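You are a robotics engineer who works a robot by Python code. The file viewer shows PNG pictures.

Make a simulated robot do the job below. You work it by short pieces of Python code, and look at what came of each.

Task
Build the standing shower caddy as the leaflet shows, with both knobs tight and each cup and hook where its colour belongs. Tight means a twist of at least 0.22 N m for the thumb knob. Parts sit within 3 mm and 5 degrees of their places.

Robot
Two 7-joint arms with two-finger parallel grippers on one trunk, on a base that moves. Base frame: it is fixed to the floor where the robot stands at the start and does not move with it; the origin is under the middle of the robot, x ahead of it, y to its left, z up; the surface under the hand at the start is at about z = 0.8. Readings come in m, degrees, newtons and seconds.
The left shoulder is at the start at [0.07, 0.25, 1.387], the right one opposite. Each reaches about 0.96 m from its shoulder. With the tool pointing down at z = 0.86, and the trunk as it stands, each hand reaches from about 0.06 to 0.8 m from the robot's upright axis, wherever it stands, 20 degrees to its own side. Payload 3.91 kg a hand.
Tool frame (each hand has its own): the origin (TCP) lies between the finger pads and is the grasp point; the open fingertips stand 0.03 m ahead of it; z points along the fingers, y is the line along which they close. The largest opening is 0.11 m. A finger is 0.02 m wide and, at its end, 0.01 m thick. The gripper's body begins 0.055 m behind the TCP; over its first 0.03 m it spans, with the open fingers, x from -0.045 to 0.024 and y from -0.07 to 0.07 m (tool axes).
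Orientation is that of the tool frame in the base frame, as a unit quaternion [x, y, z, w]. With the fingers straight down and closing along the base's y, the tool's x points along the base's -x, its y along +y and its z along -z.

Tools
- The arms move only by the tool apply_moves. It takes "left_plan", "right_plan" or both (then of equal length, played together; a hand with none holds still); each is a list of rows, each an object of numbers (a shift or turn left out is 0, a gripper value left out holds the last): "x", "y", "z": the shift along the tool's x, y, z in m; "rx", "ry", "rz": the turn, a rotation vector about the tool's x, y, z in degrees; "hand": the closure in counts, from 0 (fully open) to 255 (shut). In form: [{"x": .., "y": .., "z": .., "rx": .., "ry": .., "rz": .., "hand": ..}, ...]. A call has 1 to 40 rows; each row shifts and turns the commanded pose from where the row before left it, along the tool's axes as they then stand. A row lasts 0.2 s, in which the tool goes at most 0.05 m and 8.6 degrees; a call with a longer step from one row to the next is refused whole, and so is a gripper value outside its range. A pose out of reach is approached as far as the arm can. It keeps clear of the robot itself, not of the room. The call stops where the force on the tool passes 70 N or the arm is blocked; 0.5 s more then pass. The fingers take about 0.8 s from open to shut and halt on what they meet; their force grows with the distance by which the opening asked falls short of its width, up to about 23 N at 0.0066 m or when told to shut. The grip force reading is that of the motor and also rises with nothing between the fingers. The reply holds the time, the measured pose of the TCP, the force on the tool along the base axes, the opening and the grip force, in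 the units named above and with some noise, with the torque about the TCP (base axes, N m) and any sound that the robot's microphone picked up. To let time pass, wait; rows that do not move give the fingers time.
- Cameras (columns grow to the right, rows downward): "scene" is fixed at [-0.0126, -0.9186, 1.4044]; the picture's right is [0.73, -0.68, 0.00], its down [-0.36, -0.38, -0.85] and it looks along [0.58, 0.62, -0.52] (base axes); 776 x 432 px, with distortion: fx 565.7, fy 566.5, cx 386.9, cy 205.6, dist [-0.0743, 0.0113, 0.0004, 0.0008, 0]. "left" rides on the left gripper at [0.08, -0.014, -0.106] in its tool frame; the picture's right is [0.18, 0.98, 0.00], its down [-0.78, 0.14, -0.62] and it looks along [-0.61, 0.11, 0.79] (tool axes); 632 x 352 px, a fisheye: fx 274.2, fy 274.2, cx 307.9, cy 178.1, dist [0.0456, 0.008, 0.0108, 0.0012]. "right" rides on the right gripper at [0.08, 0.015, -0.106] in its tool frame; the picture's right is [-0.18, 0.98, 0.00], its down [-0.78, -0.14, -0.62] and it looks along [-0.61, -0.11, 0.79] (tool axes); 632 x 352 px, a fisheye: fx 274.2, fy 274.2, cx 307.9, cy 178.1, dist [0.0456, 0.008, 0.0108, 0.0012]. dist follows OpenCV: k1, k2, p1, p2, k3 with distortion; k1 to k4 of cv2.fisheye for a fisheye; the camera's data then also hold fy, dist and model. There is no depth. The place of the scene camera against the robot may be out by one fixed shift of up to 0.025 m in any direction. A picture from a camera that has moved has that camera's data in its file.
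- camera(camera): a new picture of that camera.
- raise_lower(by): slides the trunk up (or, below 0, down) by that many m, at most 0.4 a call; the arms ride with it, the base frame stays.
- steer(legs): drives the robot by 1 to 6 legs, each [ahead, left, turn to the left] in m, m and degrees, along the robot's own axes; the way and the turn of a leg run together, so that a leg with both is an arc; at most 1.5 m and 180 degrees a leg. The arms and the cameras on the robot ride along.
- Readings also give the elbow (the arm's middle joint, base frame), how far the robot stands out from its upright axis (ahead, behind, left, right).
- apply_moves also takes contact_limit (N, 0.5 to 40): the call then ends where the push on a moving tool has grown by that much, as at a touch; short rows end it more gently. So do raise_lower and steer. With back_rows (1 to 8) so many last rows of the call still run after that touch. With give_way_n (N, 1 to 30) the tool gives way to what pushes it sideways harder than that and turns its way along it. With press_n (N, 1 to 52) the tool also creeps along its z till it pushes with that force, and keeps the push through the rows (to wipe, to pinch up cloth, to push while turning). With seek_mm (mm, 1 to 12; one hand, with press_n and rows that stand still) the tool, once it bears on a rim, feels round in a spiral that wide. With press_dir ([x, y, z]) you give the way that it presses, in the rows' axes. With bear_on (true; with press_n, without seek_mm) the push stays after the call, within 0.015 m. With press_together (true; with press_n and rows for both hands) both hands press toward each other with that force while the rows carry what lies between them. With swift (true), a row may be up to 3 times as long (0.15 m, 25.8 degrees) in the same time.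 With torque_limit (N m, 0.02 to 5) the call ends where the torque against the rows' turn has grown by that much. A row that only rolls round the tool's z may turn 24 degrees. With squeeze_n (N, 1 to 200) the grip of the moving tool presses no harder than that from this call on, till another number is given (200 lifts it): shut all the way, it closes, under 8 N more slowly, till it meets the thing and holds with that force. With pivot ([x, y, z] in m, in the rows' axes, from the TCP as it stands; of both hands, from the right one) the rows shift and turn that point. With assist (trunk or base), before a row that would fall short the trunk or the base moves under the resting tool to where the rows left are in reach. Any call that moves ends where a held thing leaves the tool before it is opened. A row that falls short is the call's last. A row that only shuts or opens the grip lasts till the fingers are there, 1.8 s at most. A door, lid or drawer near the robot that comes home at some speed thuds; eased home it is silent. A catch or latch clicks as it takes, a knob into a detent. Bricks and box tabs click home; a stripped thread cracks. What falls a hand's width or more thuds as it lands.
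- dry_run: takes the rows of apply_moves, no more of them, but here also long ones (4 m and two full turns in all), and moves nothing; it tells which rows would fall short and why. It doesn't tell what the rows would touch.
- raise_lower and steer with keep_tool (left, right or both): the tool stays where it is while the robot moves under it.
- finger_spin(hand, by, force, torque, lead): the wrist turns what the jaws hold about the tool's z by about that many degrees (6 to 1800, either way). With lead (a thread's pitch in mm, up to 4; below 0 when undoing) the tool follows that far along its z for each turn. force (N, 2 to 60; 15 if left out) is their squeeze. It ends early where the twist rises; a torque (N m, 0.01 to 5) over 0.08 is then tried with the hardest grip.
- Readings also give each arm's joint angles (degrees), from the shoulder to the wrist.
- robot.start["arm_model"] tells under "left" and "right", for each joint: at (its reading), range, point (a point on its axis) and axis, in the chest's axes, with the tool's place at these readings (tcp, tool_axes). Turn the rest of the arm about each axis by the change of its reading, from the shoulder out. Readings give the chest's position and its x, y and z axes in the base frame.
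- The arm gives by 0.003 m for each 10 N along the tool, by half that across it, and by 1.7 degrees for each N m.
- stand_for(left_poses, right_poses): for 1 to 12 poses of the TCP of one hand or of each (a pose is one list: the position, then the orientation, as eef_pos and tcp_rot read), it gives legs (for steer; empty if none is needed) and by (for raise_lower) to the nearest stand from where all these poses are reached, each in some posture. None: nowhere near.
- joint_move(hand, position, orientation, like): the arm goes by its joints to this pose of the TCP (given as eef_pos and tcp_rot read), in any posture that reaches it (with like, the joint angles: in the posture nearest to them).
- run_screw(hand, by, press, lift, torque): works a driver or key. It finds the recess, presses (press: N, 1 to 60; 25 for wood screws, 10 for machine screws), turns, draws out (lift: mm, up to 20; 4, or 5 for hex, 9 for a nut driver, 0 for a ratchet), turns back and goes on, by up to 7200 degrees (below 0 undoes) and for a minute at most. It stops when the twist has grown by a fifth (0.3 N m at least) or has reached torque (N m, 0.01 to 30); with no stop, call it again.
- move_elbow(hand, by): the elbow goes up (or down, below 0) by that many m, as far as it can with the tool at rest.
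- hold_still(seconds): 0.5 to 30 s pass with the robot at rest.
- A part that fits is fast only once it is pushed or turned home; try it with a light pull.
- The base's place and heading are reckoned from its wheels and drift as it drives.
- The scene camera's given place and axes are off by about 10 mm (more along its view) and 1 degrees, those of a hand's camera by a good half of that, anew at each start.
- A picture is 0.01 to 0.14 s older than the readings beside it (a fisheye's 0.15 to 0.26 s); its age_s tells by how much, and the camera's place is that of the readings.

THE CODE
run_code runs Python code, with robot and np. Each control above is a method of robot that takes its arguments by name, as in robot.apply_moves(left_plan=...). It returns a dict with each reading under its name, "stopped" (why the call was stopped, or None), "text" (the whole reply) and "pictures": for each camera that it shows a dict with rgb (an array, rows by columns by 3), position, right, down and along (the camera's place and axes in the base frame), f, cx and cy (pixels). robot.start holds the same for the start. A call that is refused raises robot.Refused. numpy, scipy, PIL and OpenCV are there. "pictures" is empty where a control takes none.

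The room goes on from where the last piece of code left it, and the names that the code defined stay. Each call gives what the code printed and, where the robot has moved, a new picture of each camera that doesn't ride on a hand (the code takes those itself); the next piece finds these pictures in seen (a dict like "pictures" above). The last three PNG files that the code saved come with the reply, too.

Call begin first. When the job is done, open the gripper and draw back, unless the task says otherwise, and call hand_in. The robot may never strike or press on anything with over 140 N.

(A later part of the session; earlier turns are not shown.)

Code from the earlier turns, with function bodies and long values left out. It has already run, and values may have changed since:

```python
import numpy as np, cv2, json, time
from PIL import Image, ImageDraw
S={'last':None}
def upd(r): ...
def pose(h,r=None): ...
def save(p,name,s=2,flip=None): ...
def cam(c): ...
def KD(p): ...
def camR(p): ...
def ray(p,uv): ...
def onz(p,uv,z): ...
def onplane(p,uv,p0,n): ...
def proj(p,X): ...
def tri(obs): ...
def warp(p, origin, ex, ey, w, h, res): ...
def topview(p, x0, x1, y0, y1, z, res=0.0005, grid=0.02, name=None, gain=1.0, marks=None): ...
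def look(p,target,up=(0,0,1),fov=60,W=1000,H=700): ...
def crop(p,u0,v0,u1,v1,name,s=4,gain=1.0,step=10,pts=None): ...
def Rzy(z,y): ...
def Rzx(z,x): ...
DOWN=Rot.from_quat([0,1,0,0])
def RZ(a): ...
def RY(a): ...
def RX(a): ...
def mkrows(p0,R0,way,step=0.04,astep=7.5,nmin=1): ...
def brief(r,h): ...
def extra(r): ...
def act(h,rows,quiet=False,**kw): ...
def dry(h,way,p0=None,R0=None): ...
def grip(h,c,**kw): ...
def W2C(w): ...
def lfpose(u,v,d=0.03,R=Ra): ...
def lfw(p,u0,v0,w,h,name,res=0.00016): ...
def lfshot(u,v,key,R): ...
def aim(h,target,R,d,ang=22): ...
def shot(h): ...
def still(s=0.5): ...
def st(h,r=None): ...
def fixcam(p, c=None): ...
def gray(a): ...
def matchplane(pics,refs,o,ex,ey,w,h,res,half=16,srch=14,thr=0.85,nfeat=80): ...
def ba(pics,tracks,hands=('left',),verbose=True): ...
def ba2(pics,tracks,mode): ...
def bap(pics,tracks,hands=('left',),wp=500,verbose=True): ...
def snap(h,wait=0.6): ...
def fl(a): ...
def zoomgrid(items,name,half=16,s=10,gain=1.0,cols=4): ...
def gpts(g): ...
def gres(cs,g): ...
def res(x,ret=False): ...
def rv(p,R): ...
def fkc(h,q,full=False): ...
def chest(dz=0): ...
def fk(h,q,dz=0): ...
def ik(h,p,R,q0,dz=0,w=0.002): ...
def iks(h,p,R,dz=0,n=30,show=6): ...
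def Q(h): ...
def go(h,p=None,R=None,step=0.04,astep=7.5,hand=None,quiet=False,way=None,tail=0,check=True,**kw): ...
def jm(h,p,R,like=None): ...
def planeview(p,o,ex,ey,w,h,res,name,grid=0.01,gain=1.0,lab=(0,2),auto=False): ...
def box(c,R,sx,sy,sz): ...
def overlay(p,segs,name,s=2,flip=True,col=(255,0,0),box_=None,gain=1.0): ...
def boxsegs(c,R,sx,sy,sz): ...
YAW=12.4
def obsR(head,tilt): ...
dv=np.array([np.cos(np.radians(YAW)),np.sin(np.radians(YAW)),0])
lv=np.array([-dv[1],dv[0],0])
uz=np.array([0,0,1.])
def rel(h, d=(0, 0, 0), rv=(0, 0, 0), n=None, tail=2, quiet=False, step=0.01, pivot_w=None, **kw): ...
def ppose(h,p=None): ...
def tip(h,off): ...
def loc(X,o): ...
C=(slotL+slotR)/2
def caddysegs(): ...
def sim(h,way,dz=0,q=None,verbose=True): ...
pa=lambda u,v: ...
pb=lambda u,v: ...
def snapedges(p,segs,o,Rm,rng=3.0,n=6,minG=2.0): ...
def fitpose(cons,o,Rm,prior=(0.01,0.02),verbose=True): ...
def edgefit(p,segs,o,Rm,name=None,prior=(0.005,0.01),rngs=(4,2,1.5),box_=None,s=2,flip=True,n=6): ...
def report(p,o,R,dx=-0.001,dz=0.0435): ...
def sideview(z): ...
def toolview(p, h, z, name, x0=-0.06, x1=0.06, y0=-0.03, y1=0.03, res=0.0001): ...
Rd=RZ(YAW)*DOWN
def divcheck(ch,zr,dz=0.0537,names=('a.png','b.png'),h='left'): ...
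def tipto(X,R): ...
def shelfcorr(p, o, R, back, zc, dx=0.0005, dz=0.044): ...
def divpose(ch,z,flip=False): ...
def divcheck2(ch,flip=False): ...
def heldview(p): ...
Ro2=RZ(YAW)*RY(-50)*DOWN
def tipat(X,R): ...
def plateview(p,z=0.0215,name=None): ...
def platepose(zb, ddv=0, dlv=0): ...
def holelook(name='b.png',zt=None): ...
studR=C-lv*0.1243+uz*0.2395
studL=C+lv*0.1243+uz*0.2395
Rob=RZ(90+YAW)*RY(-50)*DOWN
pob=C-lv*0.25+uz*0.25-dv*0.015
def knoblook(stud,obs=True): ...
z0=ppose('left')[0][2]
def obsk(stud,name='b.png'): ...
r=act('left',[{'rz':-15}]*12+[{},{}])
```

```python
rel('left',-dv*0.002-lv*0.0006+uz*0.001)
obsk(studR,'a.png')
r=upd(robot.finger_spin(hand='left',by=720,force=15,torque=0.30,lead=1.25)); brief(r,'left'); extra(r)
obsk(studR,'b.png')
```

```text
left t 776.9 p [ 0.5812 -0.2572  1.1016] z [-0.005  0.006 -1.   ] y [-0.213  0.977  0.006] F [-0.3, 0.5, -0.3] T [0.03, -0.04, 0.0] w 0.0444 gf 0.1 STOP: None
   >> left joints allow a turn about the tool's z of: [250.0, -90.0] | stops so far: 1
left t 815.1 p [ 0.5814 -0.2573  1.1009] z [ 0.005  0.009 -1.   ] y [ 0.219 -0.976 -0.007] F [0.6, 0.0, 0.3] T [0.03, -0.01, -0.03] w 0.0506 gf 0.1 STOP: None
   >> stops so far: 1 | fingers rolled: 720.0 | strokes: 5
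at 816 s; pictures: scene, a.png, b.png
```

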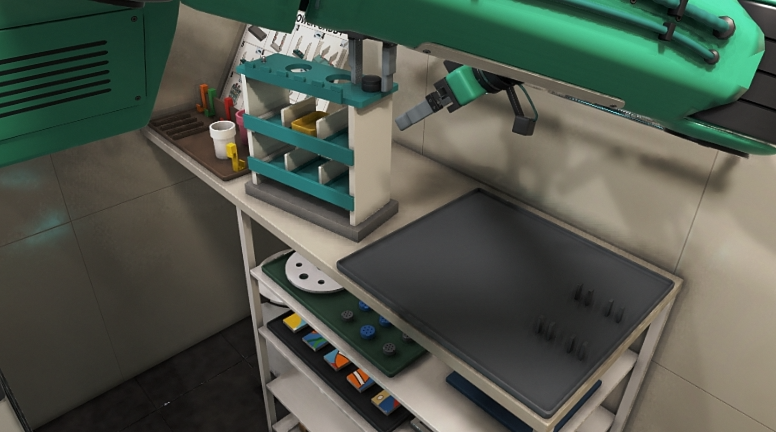

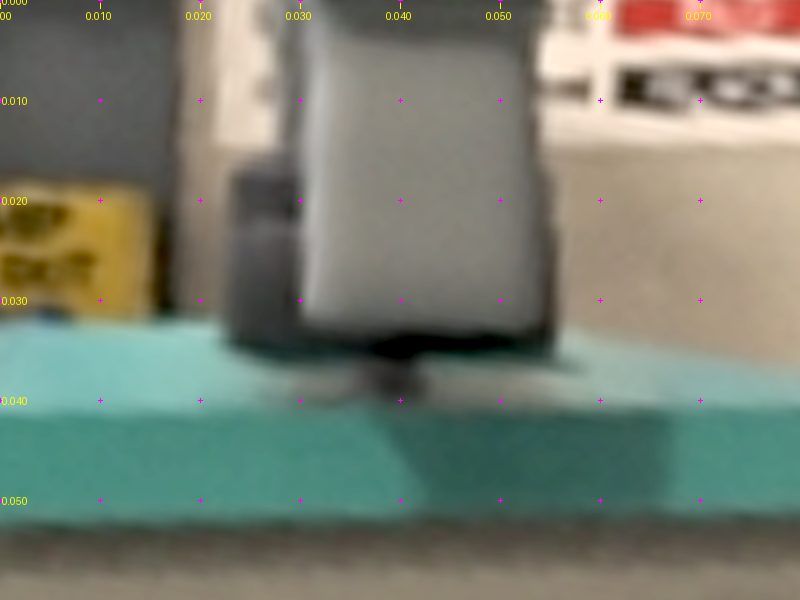

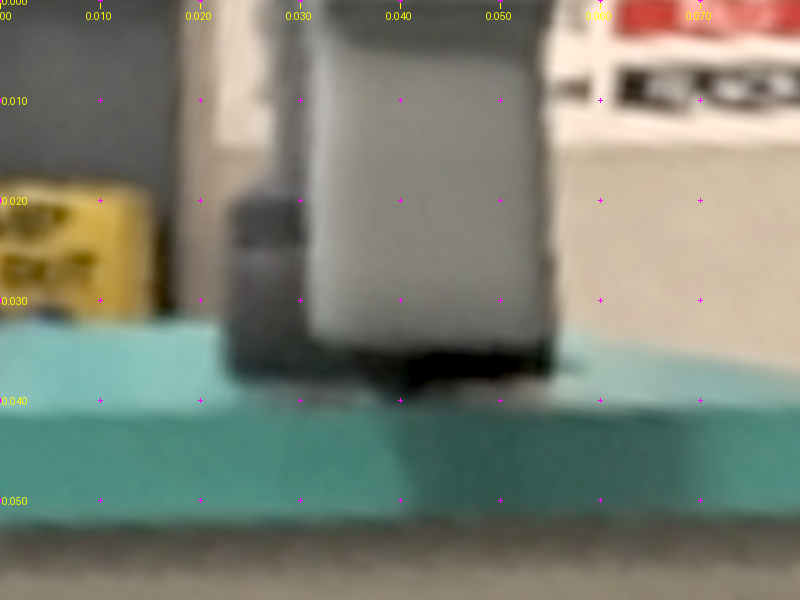

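```python
r=upd(robot.finger_spin(hand='left',by=1080,force=15,torque=0.30,lead=1.25)); brief(r,'left'); extra(r)
obsk(studR,'b.png'); st('left')
```

```text
left t 866.0 p [ 0.581  -0.2586  1.0989] z [ 0.007 -0.002 -1.   ] y [ 0.997 -0.081  0.007] F [-0.2, -0.5, -0.1] T [-0.03, 0.0, -0.04] w 0.0506 gf 0.1 STOP: the twist at the wrist rose to the torque asked for
   >> stops so far: 1 | fingers rolled: 540.0 | strokes: 6 | stopped: the twist at the wrist rose to the torque asked for
  elbow [0.4018, 0.0602, 1.2047] out [0.666, 0.29, 0.491, 0.54] q [57.3, 26.4, -63.1, 101.5, 62.3, -104.6, -30.2]
at 867 s; pictures: scene, b.png
```

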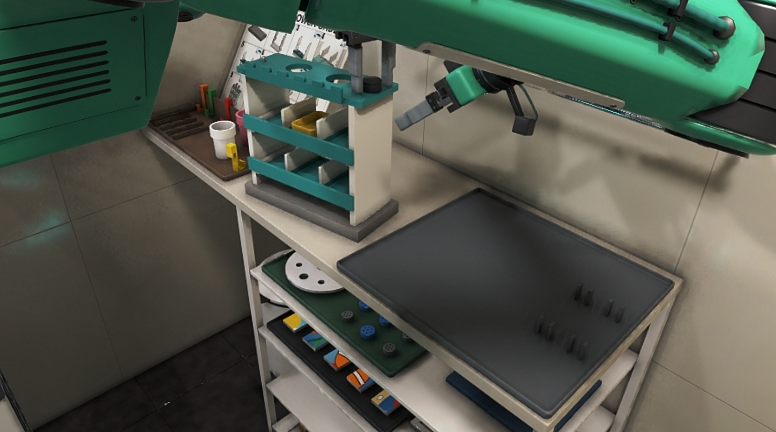

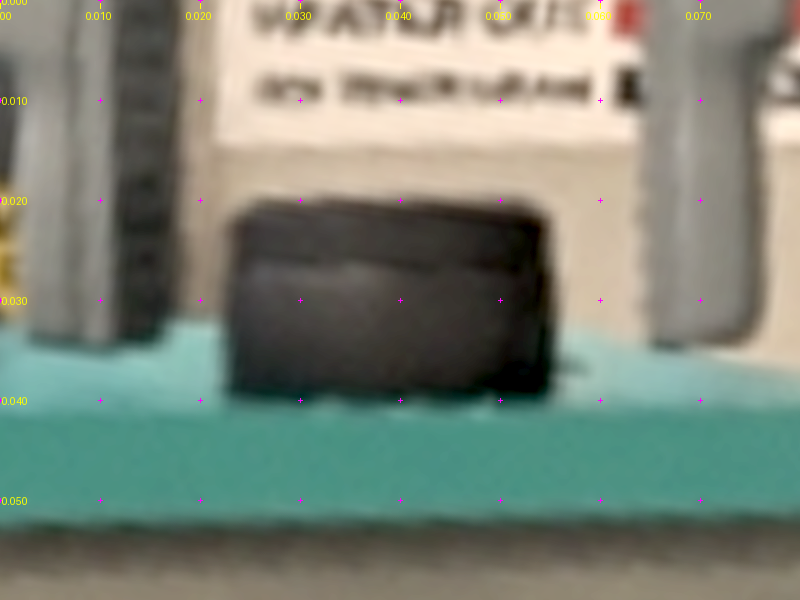

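```python
def meanT(h,n=5):
    T=[];F=[]
    for i in range(n):
        r=upd(robot.apply_moves(**{h+'_plan':[{}]})); T.append(r[h+'_ft_torque']); F.append(r[h+'_wrist_force'])
    return np.mean(T,0),np.mean(F,0)
def twisttest(h,target=0.29,stepd=0.4,nmax=25):
    T0,F0=meanT(h); print('open',T0.round(3))
    grip(h,255); R0=ppose(h)[1]
    T,F=meanT(h); print('gripped',(T-T0).round(3),(F-F0).round(1))
    for i in range(nmax):
        if T[2]-T0[2]>=target: break
        act(h,[{'rz':stepd},{}],quiet=True); T,F=meanT(h,4)
        a=np.degrees((R0.inv()*ppose(h)[1]).as_rotvec()[2])
        print(i,'angle',round(a,2),'T',(T-T0).round(3),(F-F0).round(1),[l for l in S['last']['text'].split('\n') if 'sound' in l or 'crack' in l])
    return T-T0
sc0=cam('scene')
twisttest('left')
grip('left',W2C(0.05))
```

```text
open [0.004 0.006 0.008]
left t 869.1 p [ 0.5806 -0.2587  1.099 ] z [ 0.008 -0.006 -1.   ] y [ 0.997 -0.081  0.009] F [-0.7, -1.1, -0.7] T [-0.04, -0.06, 0.01] w 0.0328 gf 23.1 STOP: None
   >> left joints allow a turn about the tool's z of: [140.0, -210.0] | stops so far: 1
gripped [-0.07  -0.056  0.008] [-1.5 -0.8  0.5]
0 angle 0.23 T [-0.014 -0.011  0.174] [-1.2 -1.1  0.4] []
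1 angle 0.42 T [-0.007 -0.028  0.242] [0.8 0.7 0.4] []
2 angle 1.09 T [-0.024 -0.034  0.304] [0.9 0.9 0.3] []
left t 877.0 p [ 0.581  -0.2591  1.0994] z [ 0.007 -0.005 -1.   ] y [ 0.994 -0.106  0.007] F [-0.5, -0.1, 0.3] T [-0.01, -0.01, -0.03] w 0.0498 gf 0.0 STOP: None
   >> left joints allow a turn about the tool's z of: [140.0, -210.0] | stops so far: 1
at 877 s; pictures: scene
```

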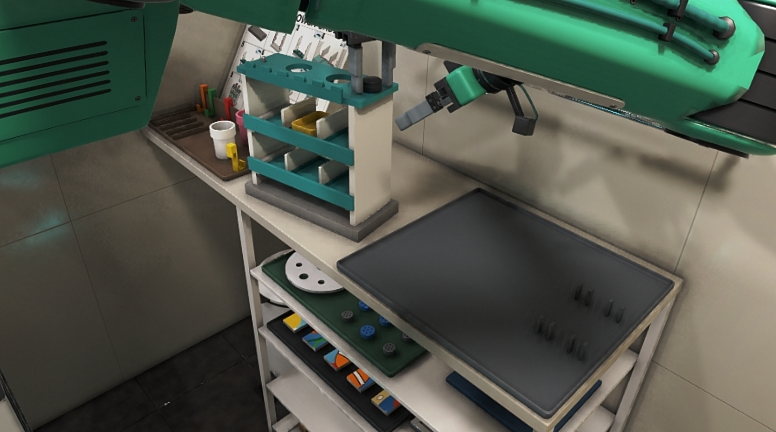

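```python
rel('left',uz*0.06,step=0.02)
r=upd(robot.move_elbow(hand='left',by=0.18)); brief(r,'left'); extra(r); st('left')
p0,R0=pose('left')
wv=[(np.array([0.56,-0.10,1.18]),RZ(-40)*DOWN),(np.array([0.54,0.14,1.16]),DOWN),(np.array([0.55,0.13,0.97]),DOWN)]
q=sim('left',wv+[(np.array([0.551,0.084,0.92]),DOWN),(np.array([0.551,0.084,0.842]),DOWN)]); print(fk('left',q)[2].round(3))
```

```text
left t 878.3 p [ 0.5807 -0.2577  1.1593] z [ 0.007 -0.002 -1.   ] y [ 0.994 -0.106  0.007] F [-0.7, 0.1, -0.2] T [0.02, -0.01, 0.02] w 0.0498 gf 0.0 STOP: None
   >> left joints allow a turn about the tool's z of: [140.0, -200.0] | stops so far: 1
left t 880.0 p [ 0.5807 -0.258   1.1591] z [ 0.007 -0.005 -1.   ] y [ 0.994 -0.106  0.007] F [0.0, 0.5, 0.9] T [0.01, -0.02, 0.01] w 0.0498 gf 0.0 STOP: None
   >> stops so far: 1
  elbow [0.4421, 0.0706, 1.4606] out [0.666, 0.29, 0.501, 0.541] q [103.5, 28.3, -112.5, 103.5, 97.7, -71.5, -24.3]
  q [ 110.   49. -119.  111.   98.  -74.   17.] err 0.0 elbow [0.35  0.188 1.472]
  q [ 114.   75. -124.  102.   94.  -78.   25.] err 0.0 elbow [0.204 0.277 1.425]
  q [  93.   64. -130.   92.   90.  -53.   27.] err 0.0 elbow [0.279 0.249 1.383]
  q [  87.   57. -130.   91.   87.  -47.   35.] err 0.0 elbow [0.317 0.224 1.361]
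  q [  77.   51. -130.   81.   88.  -40.   33.] err 0.0 elbow [0.342 0.198 1.316]
  max elbow y 0.277
[[ 0.089 -0.18   1.386]
 [ 0.089 -0.104  1.386]
 [ 0.162 -0.011  1.37 ]
 [ 0.342  0.198  1.316]
 [ 0.416  0.173  1.225]
 [ 0.551  0.084  1.032]
 [ 0.551  0.084  0.977]]
at 880 s; pictures: scene
```

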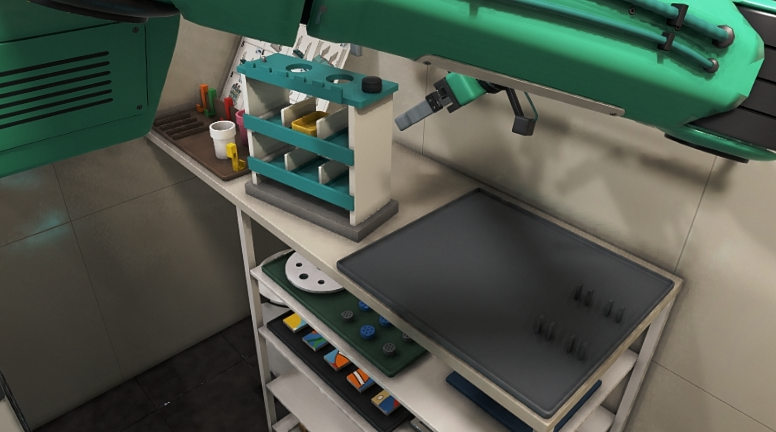

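```python
go('left',way=wv); st('left')
pf=C+lv*0.115-dv*0.15+uz*0.25
wr=[(np.array([0.56,-0.45,1.13]),RZ(90+YAW)*RY(-25)*DOWN),(np.array([0.42,-0.42,1.13]),RZ(60)*RY(-25)*DOWN),(np.array([0.37,-0.22,1.10]),RZ(25)*RY(-45)*DOWN),(pf,Ro2)]
q=sim('right',wr); print(fk('right',q)[2].round(3)); dry('right',wr)
```

```text
left t 884.5 p [0.5483 0.1305 0.9691] z [ 0.004  0.002 -1.   ] y [-0.006  1.     0.002] F [-0.3, 0.2, -0.8] T [0.01, 0.01, -0.02] w 0.0498 gf 0.0 STOP: None
   >> left joints allow a turn about the tool's z of: [200.0, -140.0] | stops so far: 1
  elbow [0.2666, 0.2597, 1.3719] out [0.666, 0.29, 0.689, 0.54] q [89.1, 66.4, -123.7, 93.8, 86.6, -55.3, 29.1]
  q [  89.   41. -101.  105.  103.  -60.  -44.] err 0.0 elbow [ 0.404 -0.847  1.376]
  q [  85.   42. -101.  137.   60.  -63.   40.] err 0.0 elbow [ 0.396 -0.856  1.354]
  q [  64.    1. -102.  125.   17. -101.   94.] err 0.0 elbow [ 0.448 -0.588  1.21 ]
  q [  50.  -22.  -97.   91.    2. -103.   89.] err 0.0 elbow [ 0.366 -0.433  1.151]
  max elbow y -0.433
[[ 0.089 -0.525  1.387]
 [ 0.089 -0.601  1.387]
 [ 0.174 -0.556  1.315]
 [ 0.366 -0.433  1.151]
 [ 0.335 -0.317  1.158]
 [ 0.241 -0.087  1.197]
 [ 0.282 -0.078  1.161]]
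right hand would fall short: row 4 (row 4: the arm would meet the robot's body; short by 0.026 m and 2.0 degrees; no clear posture reaches the last pose from here; it does with the base 0.0 m ahead and 0.1 to the left; it does with the tool turned by [4.0, 12.0, 8.0] degrees about the base axes; with assist the robot looks for a place from which the rows are in reach)
at 885 s; pictures: scene
```

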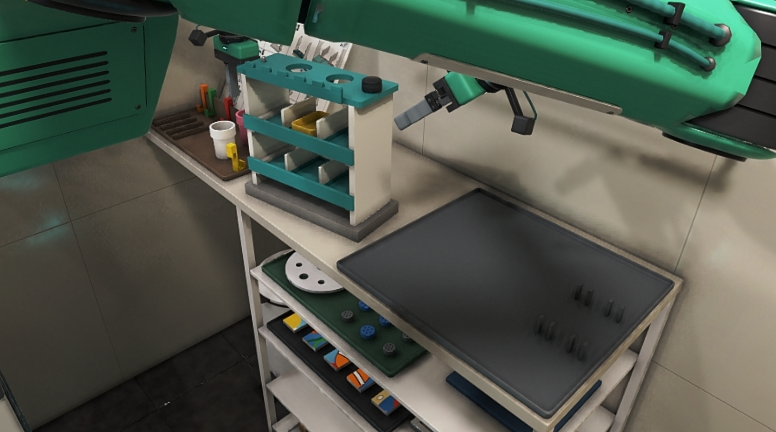

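```python
go('left',[0.55,0.13,0.925],DOWN,contact_limit=3,hand=W2C(0.044))
go('left',[0.551,0.086,0.92],DOWN,contact_limit=3)
k1=snap('left')
go('left',[0.551,0.085,0.88],DOWN,contact_limit=3,tail=2); st('left')
k2=snap('left'); save(k2,'a.png',2,flip=True); print(ppose('left',k2)[0])
ims=[np.array(planeview(p,[0.601,0.124,0.8225],[0,-1,0],[-1,0,0],0.08,0.09,0.00011,None,lab=(1,0),auto=True)) for p in (k1,k2)]
Image.fromarray(np.hstack(ims)).save('b.png')
```

```text
left t 887.5 p [0.5507 0.1279 0.9256] z [ 0.002 -0.    -1.   ] y [0.004 1.    0.   ] F [0.7, 0.5, 0.2] T [0.0, -0.01, -0.02] w 0.0437 gf 0.0 STOP: None
   >> left joints allow a turn about the tool's z of: [200.0, -140.0] | stops so far: 1
left t 889.6 p [0.5506 0.0866 0.9211] z [ 0.002  0.002 -1.   ] y [0.004 1.    0.002] F [-0.2, 0.0, -1.0] T [-0.03, 0.0, 0.02] w 0.0437 gf 0.1 STOP: None
   >> left joints allow a turn about the tool's z of: [200.0, -130.0] | stops so far: 1
left t 892.8 p [0.5504 0.0872 0.8802] z [ 0.    -0.002 -1.   ] y [-0.006  1.    -0.002] F [-0.6, 0.2, 0.2] T [-0.01, -0.02, -0.02] w 0.0437 gf 0.0 STOP: None
   >> left joints allow a turn about the tool's z of: [200.0, -140.0] | stops so far: 1
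  elbow [0.3123, 0.225, 1.323] out [0.667, 0.29, 0.661, 0.541] q [78.0, 57.7, -122.0, 88.2, 82.9, -47.7, 35.6]
[0.5513 0.086  0.8789]
at 893 s; pictures: scene, a.png, b.png
```

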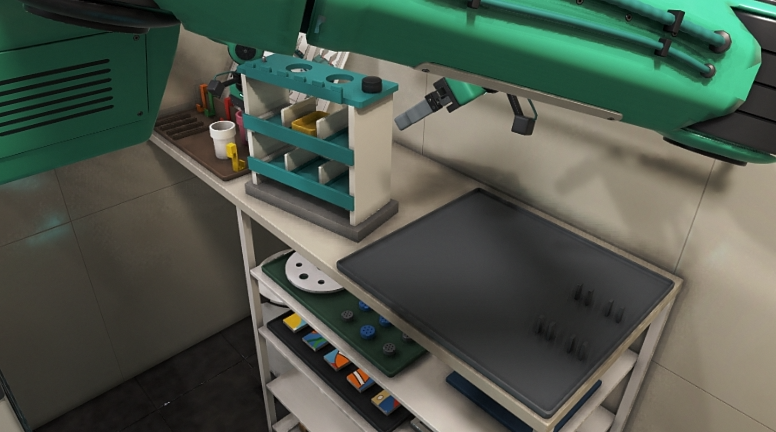

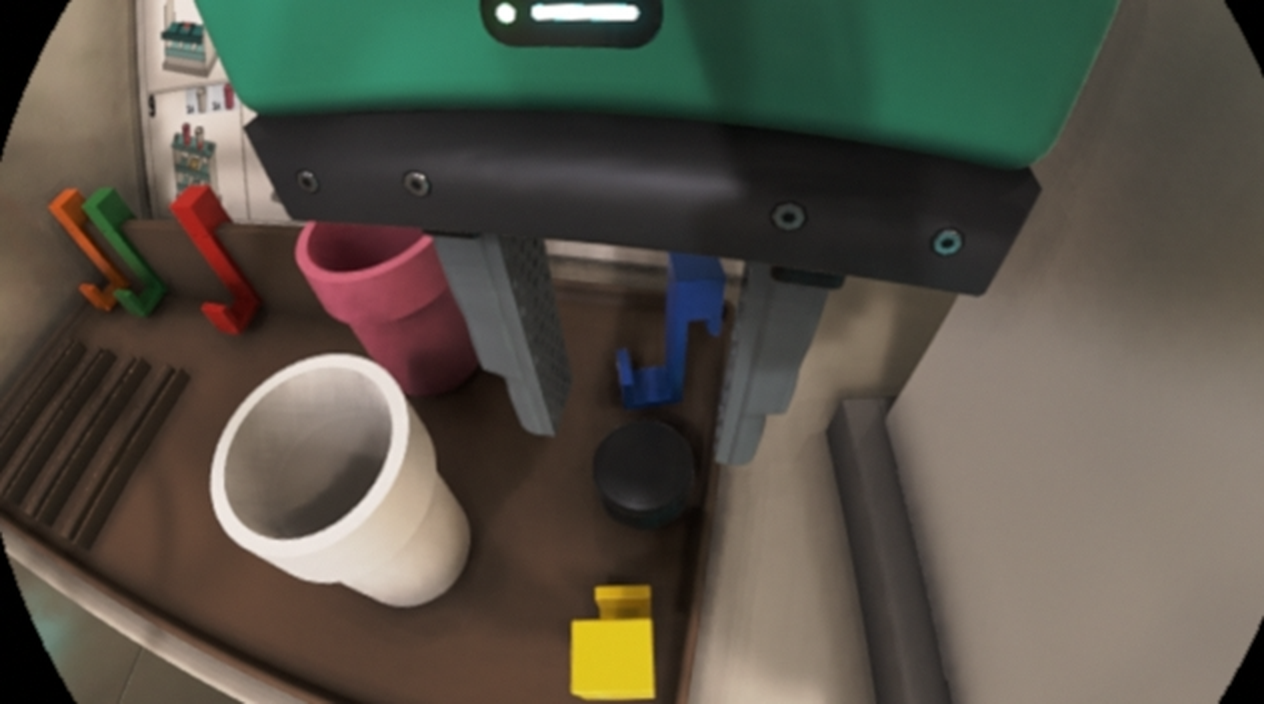

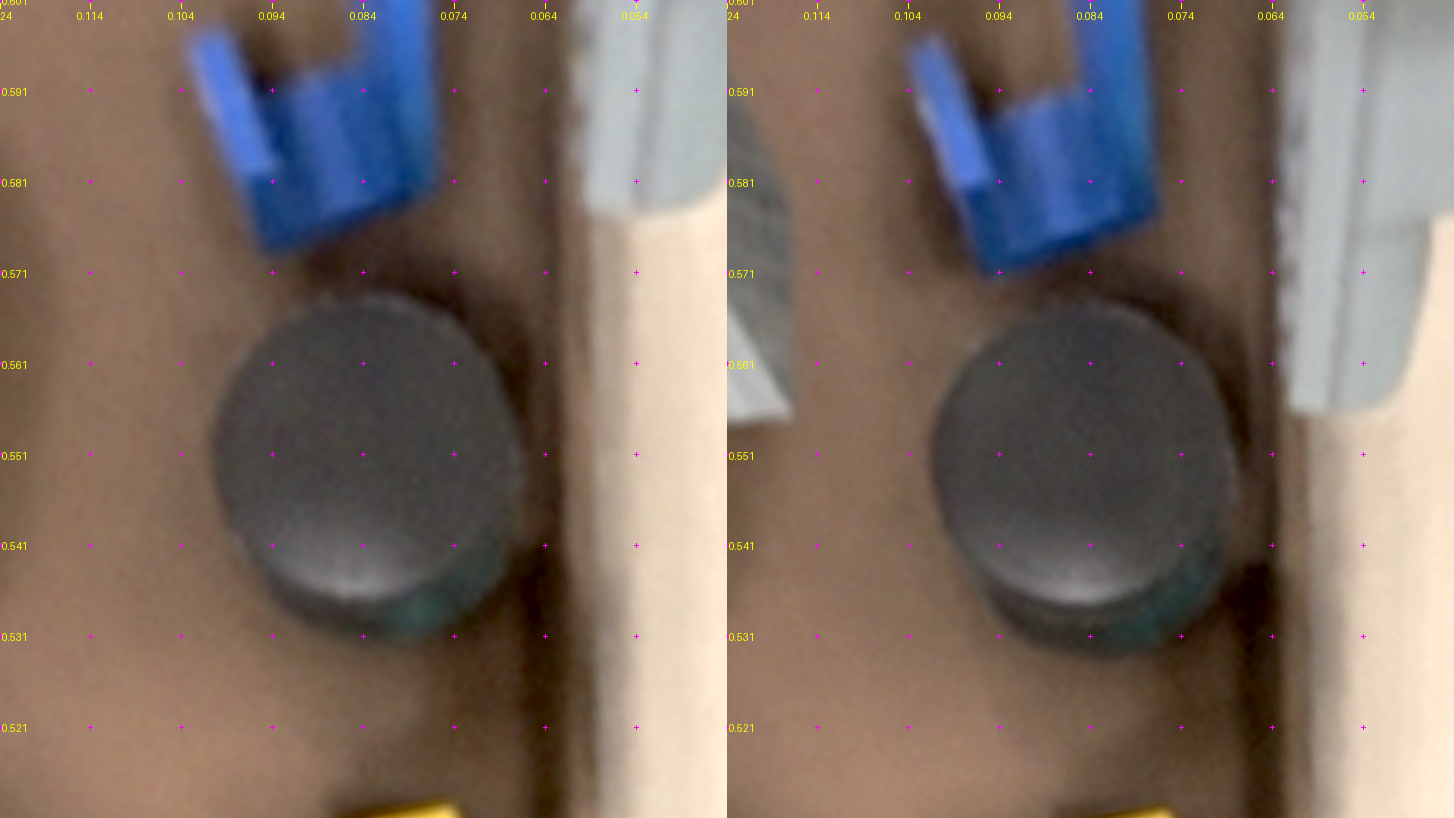

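```python
rel('left',[-0.001,-0.0012,-0.0375],contact_limit=3,step=0.004)
k3=snap('left'); tp,tR=ppose('left',k3); print(tp); save(k3,'a.png',2,flip=True)
toolview(k3,'left',tp[2]-0.8245,'b.png',x0=-0.03,x1=0.03)
```

```text
left t 896.2 p [0.5497 0.0836 0.8441] z [ 0.    -0.004 -1.   ] y [-0.006  1.    -0.004] F [-1.2, 0.1, 1.0] T [-0.05, 0.02, -0.02] w 0.0437 gf 0.0 STOP: stopped in row 11 (left hand): the force on the tool changed by as much as was asked; the commanded pose now lies on the row's line, as far along as the tool got
   >> left joints allow a turn about the tool's z of: [200.0, -140.0] | stops so far: 1 | stopped in row 11 (left hand): the force on the tool changed by as much as was asked; the commanded pose now lies on the row's line, as far along as the tool got
[0.5511 0.0843 0.8427]
at 897 s; pictures: scene, a.png, b.png
```

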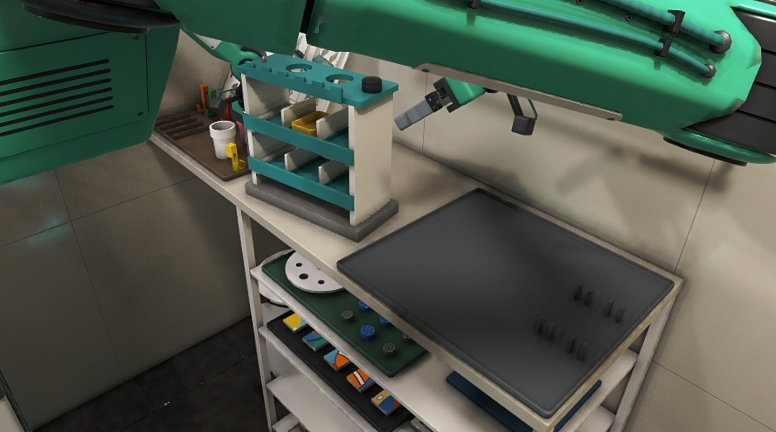

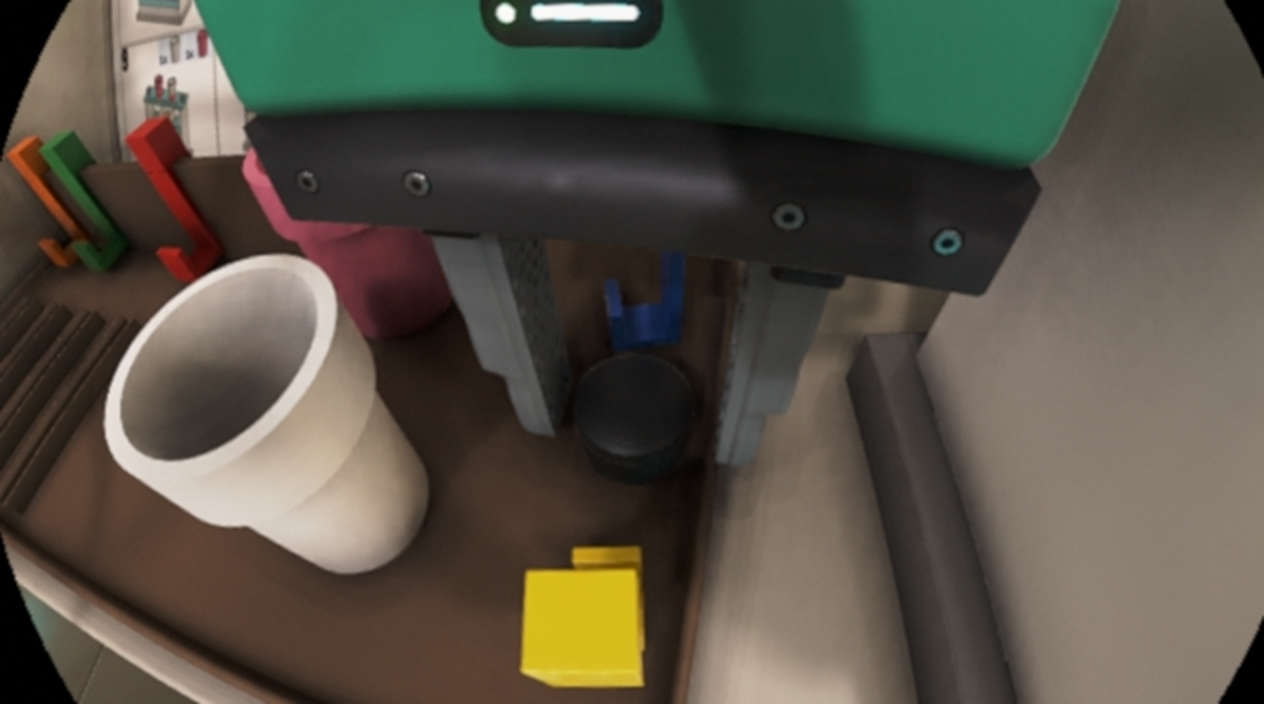

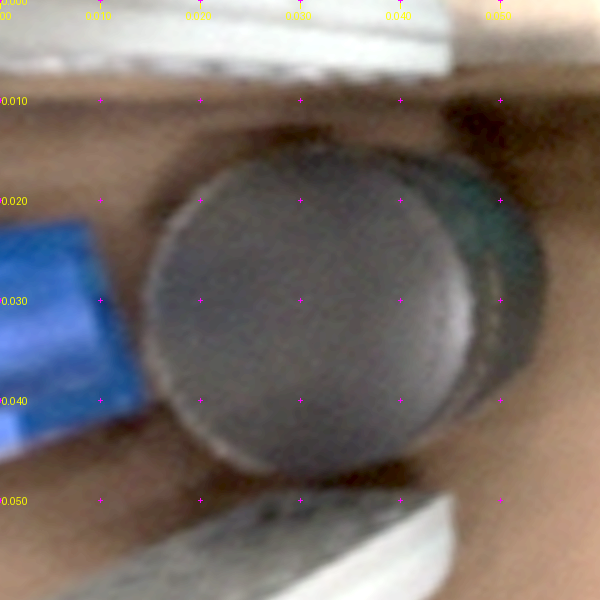

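```python
rel('left',[-0.0008,0.001,0.0006],quiet=True)
grip('left',255)
k4=snap('left'); tp4,tR4=ppose('left',k4); print(tp4)
rel('left',[0,0.002,0.085],step=0.01,contact_limit=5)
go('left',[0.55,0.135,0.93],DOWN)
k5=snap('left')
Image.fromarray(np.hstack([np.array(toolview(p,'left',0.0188,None,x0=-0.03,x1=0.03)) for p in (k4,k5)])).save('b.png')
go('left',way=[(np.array([0.545,0.15,1.0]),DOWN),(np.array([0.54,0.14,1.17]),DOWN)])
pob2=C-lv*0.0+uz*0.305-dv*0.015
wr=[(pob+uz*0.09,Rob),(pob2+uz*0.02-lv*0.1,Rob),(pob2,Rob)]
q=sim('right',wr); dry('right',wr); print(fk('right',q)[2].round(3))
```

```text
left t 898.4 p [0.5494 0.0857 0.8437] z [-0.002 -0.002 -1.   ] y [-0.006  1.    -0.002] F [0.0, 0.6, 1.0] T [0.0, 0.01, -0.03] w 0.0323 gf 23.2 STOP: None
   >> left joints allow a turn about the tool's z of: [200.0, -140.0] | stops so far: 1
[0.5486 0.0849 0.8429]
left t 903.0 p [0.5496 0.0877 0.9287] z [-0.002 -0.004 -1.   ] y [-0.006  1.    -0.004] F [-0.3, -0.1, -0.3] T [0.0, 0.0, -0.03] w 0.0323 gf 22.9 STOP: None
   >> left joints allow a turn about the tool's z of: [200.0, -130.0] | stops so far: 1
left t 903.9 p [0.5493 0.1334 0.9293] z [ 0.002  0.002 -1.   ] y [-0.     1.     0.002] F [-0.1, -0.1, -0.4] T [-0.03, -0.01, 0.02] w 0.0323 gf 23.3 STOP: None
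   >> left joints allow a turn about the tool's z of: [200.0, -140.0] | stops so far: 1
left t 906.4 p [0.5415 0.1406 1.172 ] z [ 0.002  0.002 -1.   ] y [-0.     1.     0.002] F [-0.4, -0.4, 0.6] T [-0.03, 0.01, 0.01] w 0.0323 gf 22.6 STOP: None
   >> left joints allow a turn about the tool's z of: [190.0, -140.0] | stops so far: 1
  q [ 79.  37. -89.  95. 123. -53. -61.] err 0.0 elbow [ 0.413 -0.828  1.321]
  q [ 80.  20. -94.  92. 115. -42. -47.] err 0.0 elbow [ 0.465 -0.723  1.32 ]
  q [ 80.   8. -97.  85. 111. -37. -41.] err 0.0 elbow [ 0.481 -0.635  1.313]
  max elbow y -0.635
every row is in reach
[[ 0.089 -0.526  1.386]
 [ 0.089 -0.602  1.386]
 [ 0.206 -0.618  1.365]
 [ 0.481 -0.635  1.313]
 [ 0.523 -0.525  1.291]
 [ 0.571 -0.281  1.252]
 [ 0.562 -0.24   1.216]]
at 906 s; pictures: scene, b.png
```

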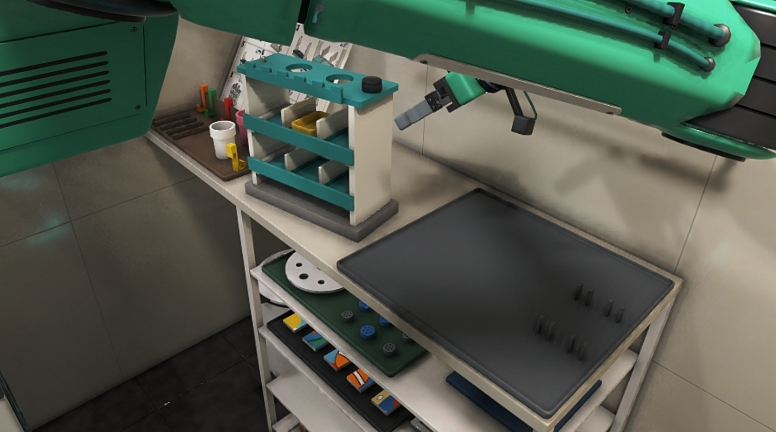

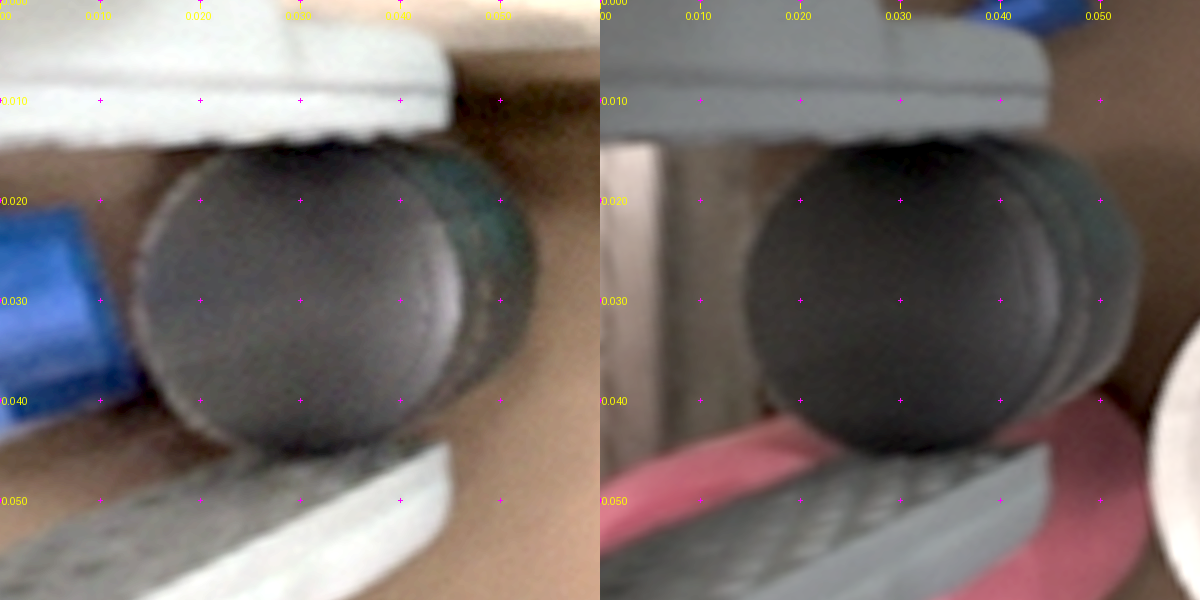

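```python
pob2=C-lv*0.03+uz*0.305-dv*0.015+dv*0.028
go('right',way=[(pob+uz*0.09,Rob),(pob2+uz*0.02-lv*0.1,Rob),(pob2,Rob)]); st('right')
go('left',studL+uz*0.10,Rd)
go('left',studL+uz*0.060,Rd,contact_limit=3,tail=2); st('left')
def knoblook(stud,zb=0.038):
    p=snap('left'); tp,tR=ppose('left',p); print('knob bottom rel stud base',loc(tp+tR.apply([0.0002,0,zb]),stud),'tilt',np.degrees((tR*Rd.inv()).as_rotvec()).round(2))
    im=np.array(planeview(p,stud+dv*0.02+lv*0.03,-lv,-dv,0.06,0.06,0.0001,None,lab=None,auto=True))
    o=snap('right',0); save(o,'a.png',2,flip=True); print('obs cam',loc(o['position'],stud))
    n=(stud-o['position'])*[1,1,0]; n/=np.linalg.norm(n); ex=np.cross(n,uz)
    im=np.hstack([im,np.array(planeview(o,stud+uz*0.05-ex*0.03,ex,-uz,0.06,0.06,0.0001,None,lab=None,auto=True))])
    Image.fromarray(im).save('b.png')
knoblook(studL)
```

```text
right t 909.6 p [ 0.5712 -0.1611  1.1259] z [-0.167  0.749 -0.642] y [-0.976 -0.216  0.003] F [-0.1, 0.3, 0.1] T [0.03, 0.01, -0.02] w 0.11 gf 0.0 STOP: None
   >> right joints allow a turn about the tool's z of: [250.0, -130.0] | stops so far: 1
  elbow [0.4771, -0.6532, 1.3069] out [0.643, 0.29, 0.711, 0.364] q [78.3, 9.8, -94.6, 82.7, 113.1, -40.9, -46.1]
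left t 911.0 p [ 0.5305 -0.013   1.1629] z [-0.002 -0.004 -1.   ] y [-0.215  0.977 -0.004] F [-0.4, 0.7, 0.1] T [0.0, -0.04, -0.01] w 0.0323 gf 22.7 STOP: None
   >> left joints allow a turn about the tool's z of: [230.0, -110.0] | stops so far: 1
left t 913.2 p [ 0.5264 -0.015   1.1241] z [-0.     0.004 -1.   ] y [-0.215  0.977  0.004] F [0.6, -0.3, 0.3] T [-0.03, 0.04, 0.01] w 0.0323 gf 22.8 STOP: None
   >> left joints allow a turn about the tool's z of: [230.0, -110.0] | stops so far: 1
  elbow [0.2825, 0.2447, 1.3989] out [0.644, 0.29, 0.684, 0.364] q [96.8, 64.5, -108.9, 115.7, 86.6, -77.3, 63.6]
knob bottom rel stud base [ 0.1311 -0.4561 21.6446] tilt [ 0.27 -0.05 -0.07]
obs cam [  -1.3787 -274.626    66.467 ]
at 914 s; pictures: scene, a.png, b.png
```

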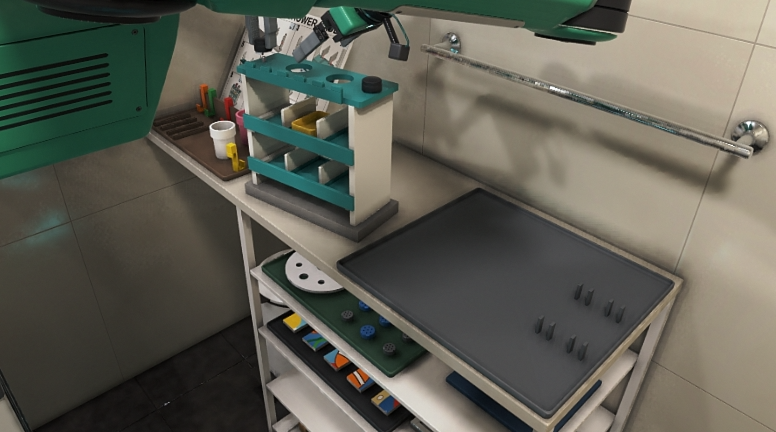

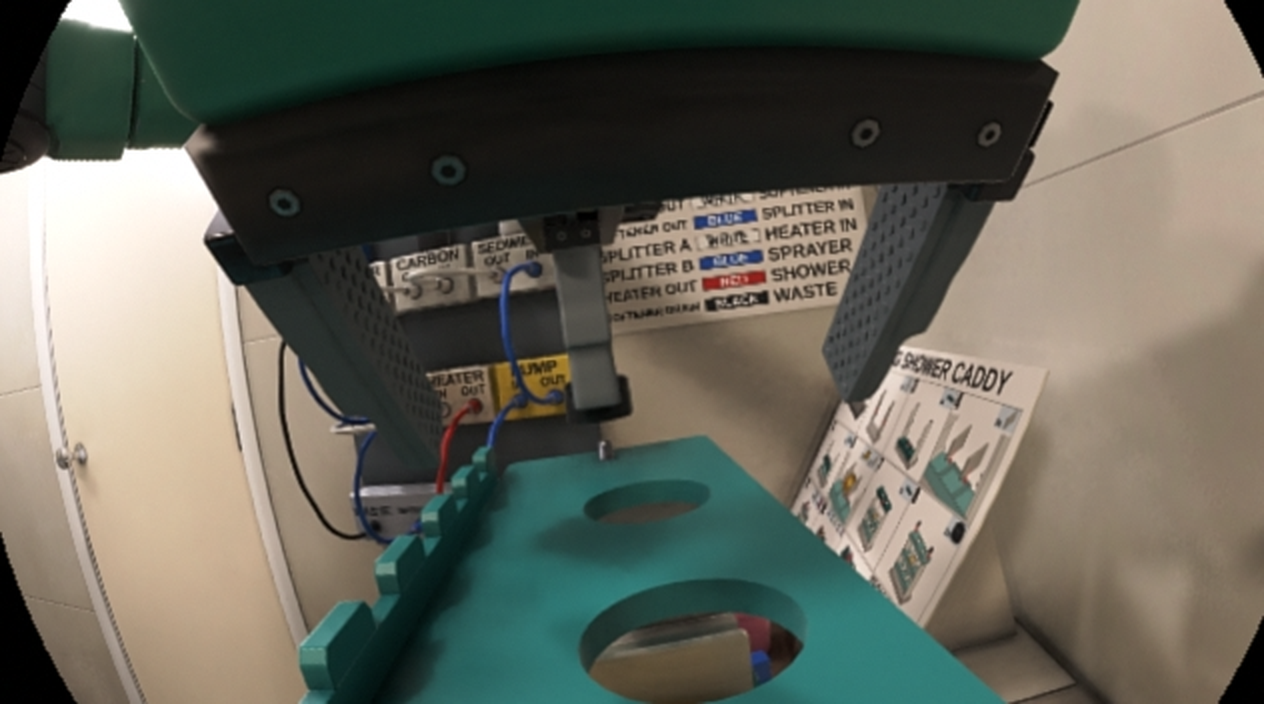

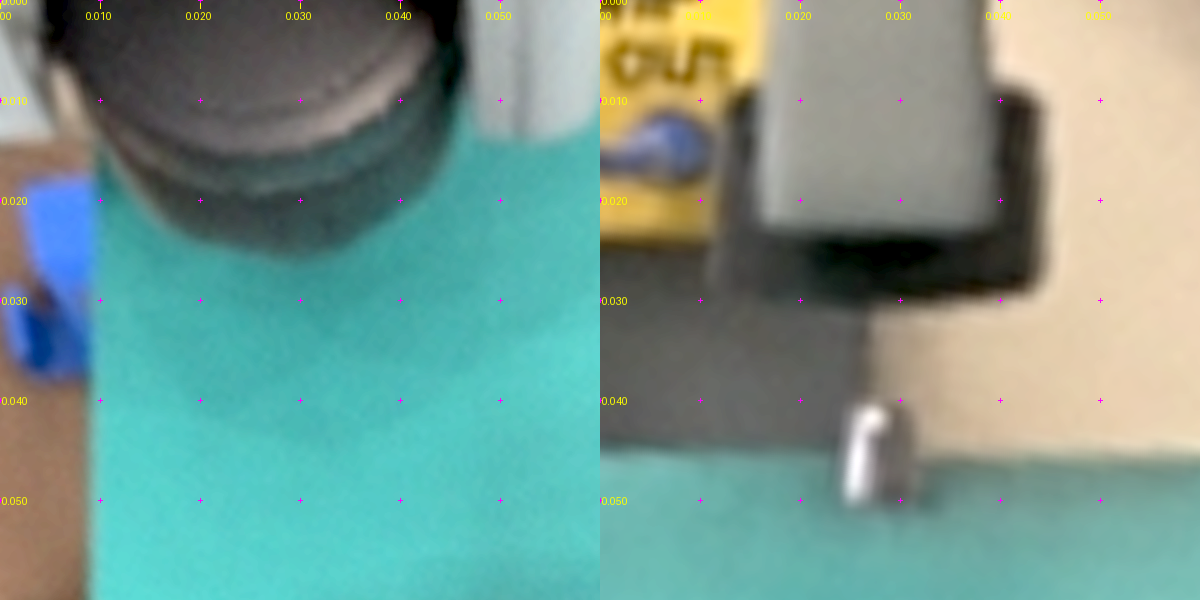

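```python
rel('left',lv*0.001-uz*0.009,contact_limit=3,step=0.003)
knoblook(studL)
```

```text
left t 915.2 p [ 0.5277 -0.015   1.1152] z [-0.     0.004 -1.   ] y [-0.215  0.977  0.004] F [-0.4, 0.8, -0.7] T [0.03, 0.01, 0.02] w 0.0323 gf 23.2 STOP: None
   >> left joints allow a turn about the tool's z of: [230.0, -110.0] | stops so far: 1
knob bottom rel stud base [-1.3786 -0.2591 12.6988] tilt [ 0.25 -0.02  0.01]
obs cam [  -1.3787 -274.626    66.467 ]
at 916 s; pictures: scene, a.png, b.png
```

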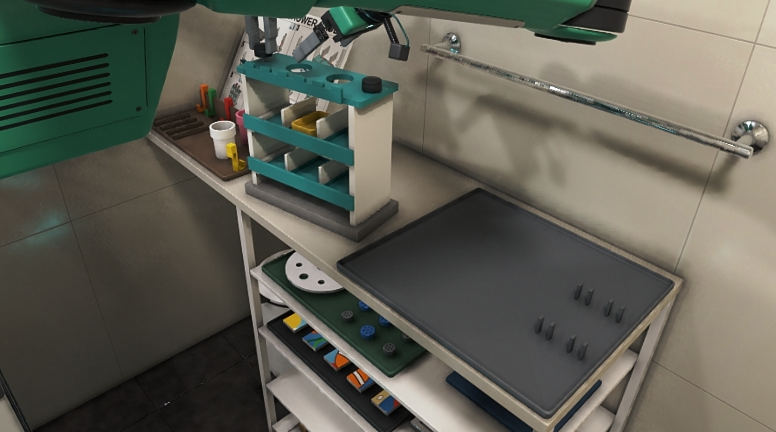

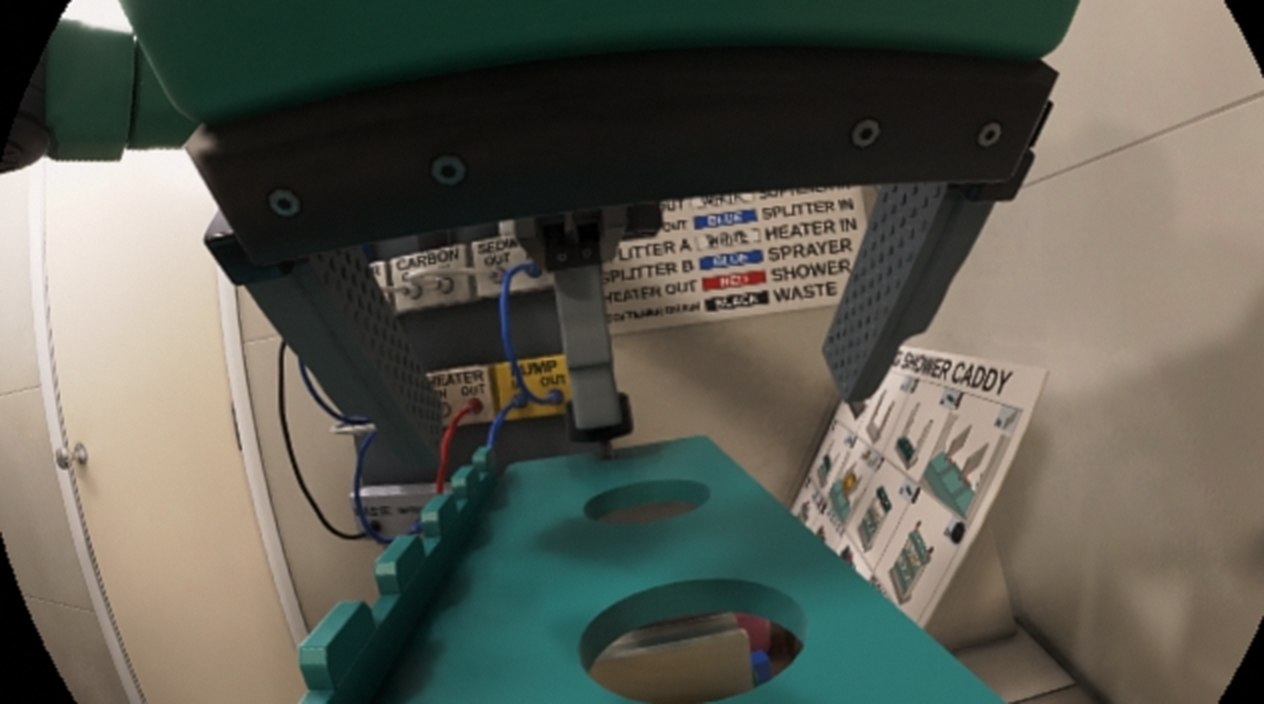

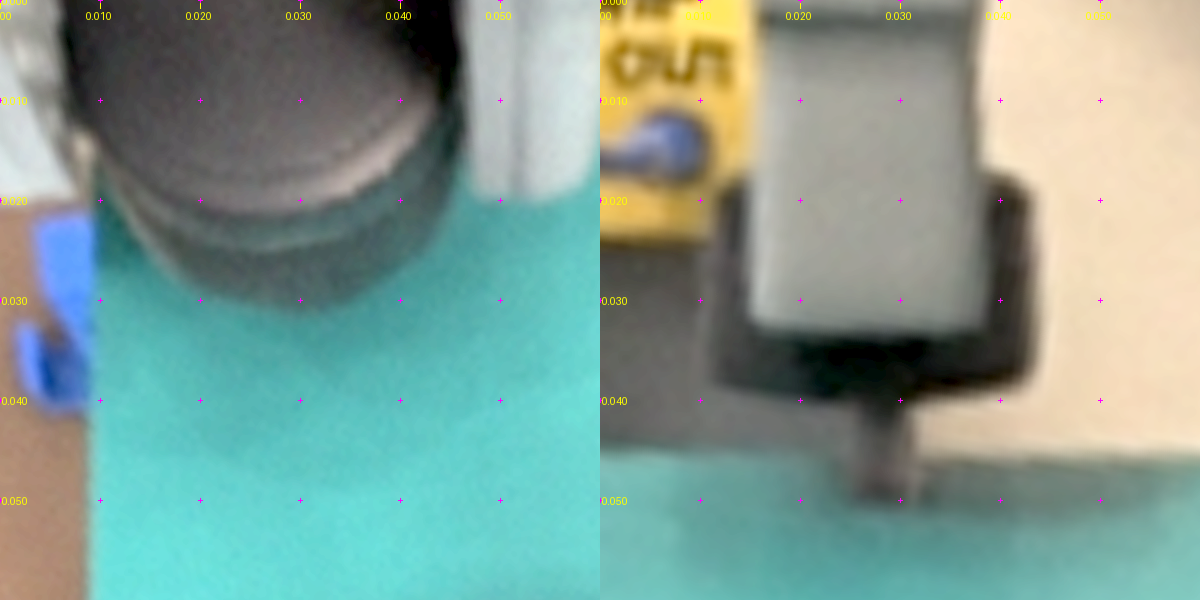

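```python
rel('left',lv*0.0007+dv*0.0008,quiet=True)
rel('left',-uz*0.013,contact_limit=3,step=0.001)
knoblook(studL); print(S['last']['left_mean force'])
```

```text
left t 919.2 p [ 0.5271 -0.0142  1.1073] z [-0.     0.004 -1.   ] y [-0.215  0.977  0.004] F [0.7, -0.2, -1.7] T [0.01, 0.01, 0.01] w 0.0323 gf 22.9 STOP: stopped in row 9 (left hand): the force on the tool changed by as much as was asked; the commanded pose now lies on the row's line, as far along as the tool got
   >> left joints allow a turn about the tool's z of: [230.0, -110.0] | stops so far: 1 | stopped in row 9 (left hand): the force on the tool changed by as much as was asked; the commanded pose now lies on the row's line, as far along as the tool got
knob bottom rel stud base [-1.5918 -0.0234  5.2722] tilt [ 0.19 -0.03 -0.04]
obs cam [  -1.2605 -274.5499   66.4659]
[0.36, 0.71, -2.44]
at 920 s; pictures: scene, a.png, b.png
```

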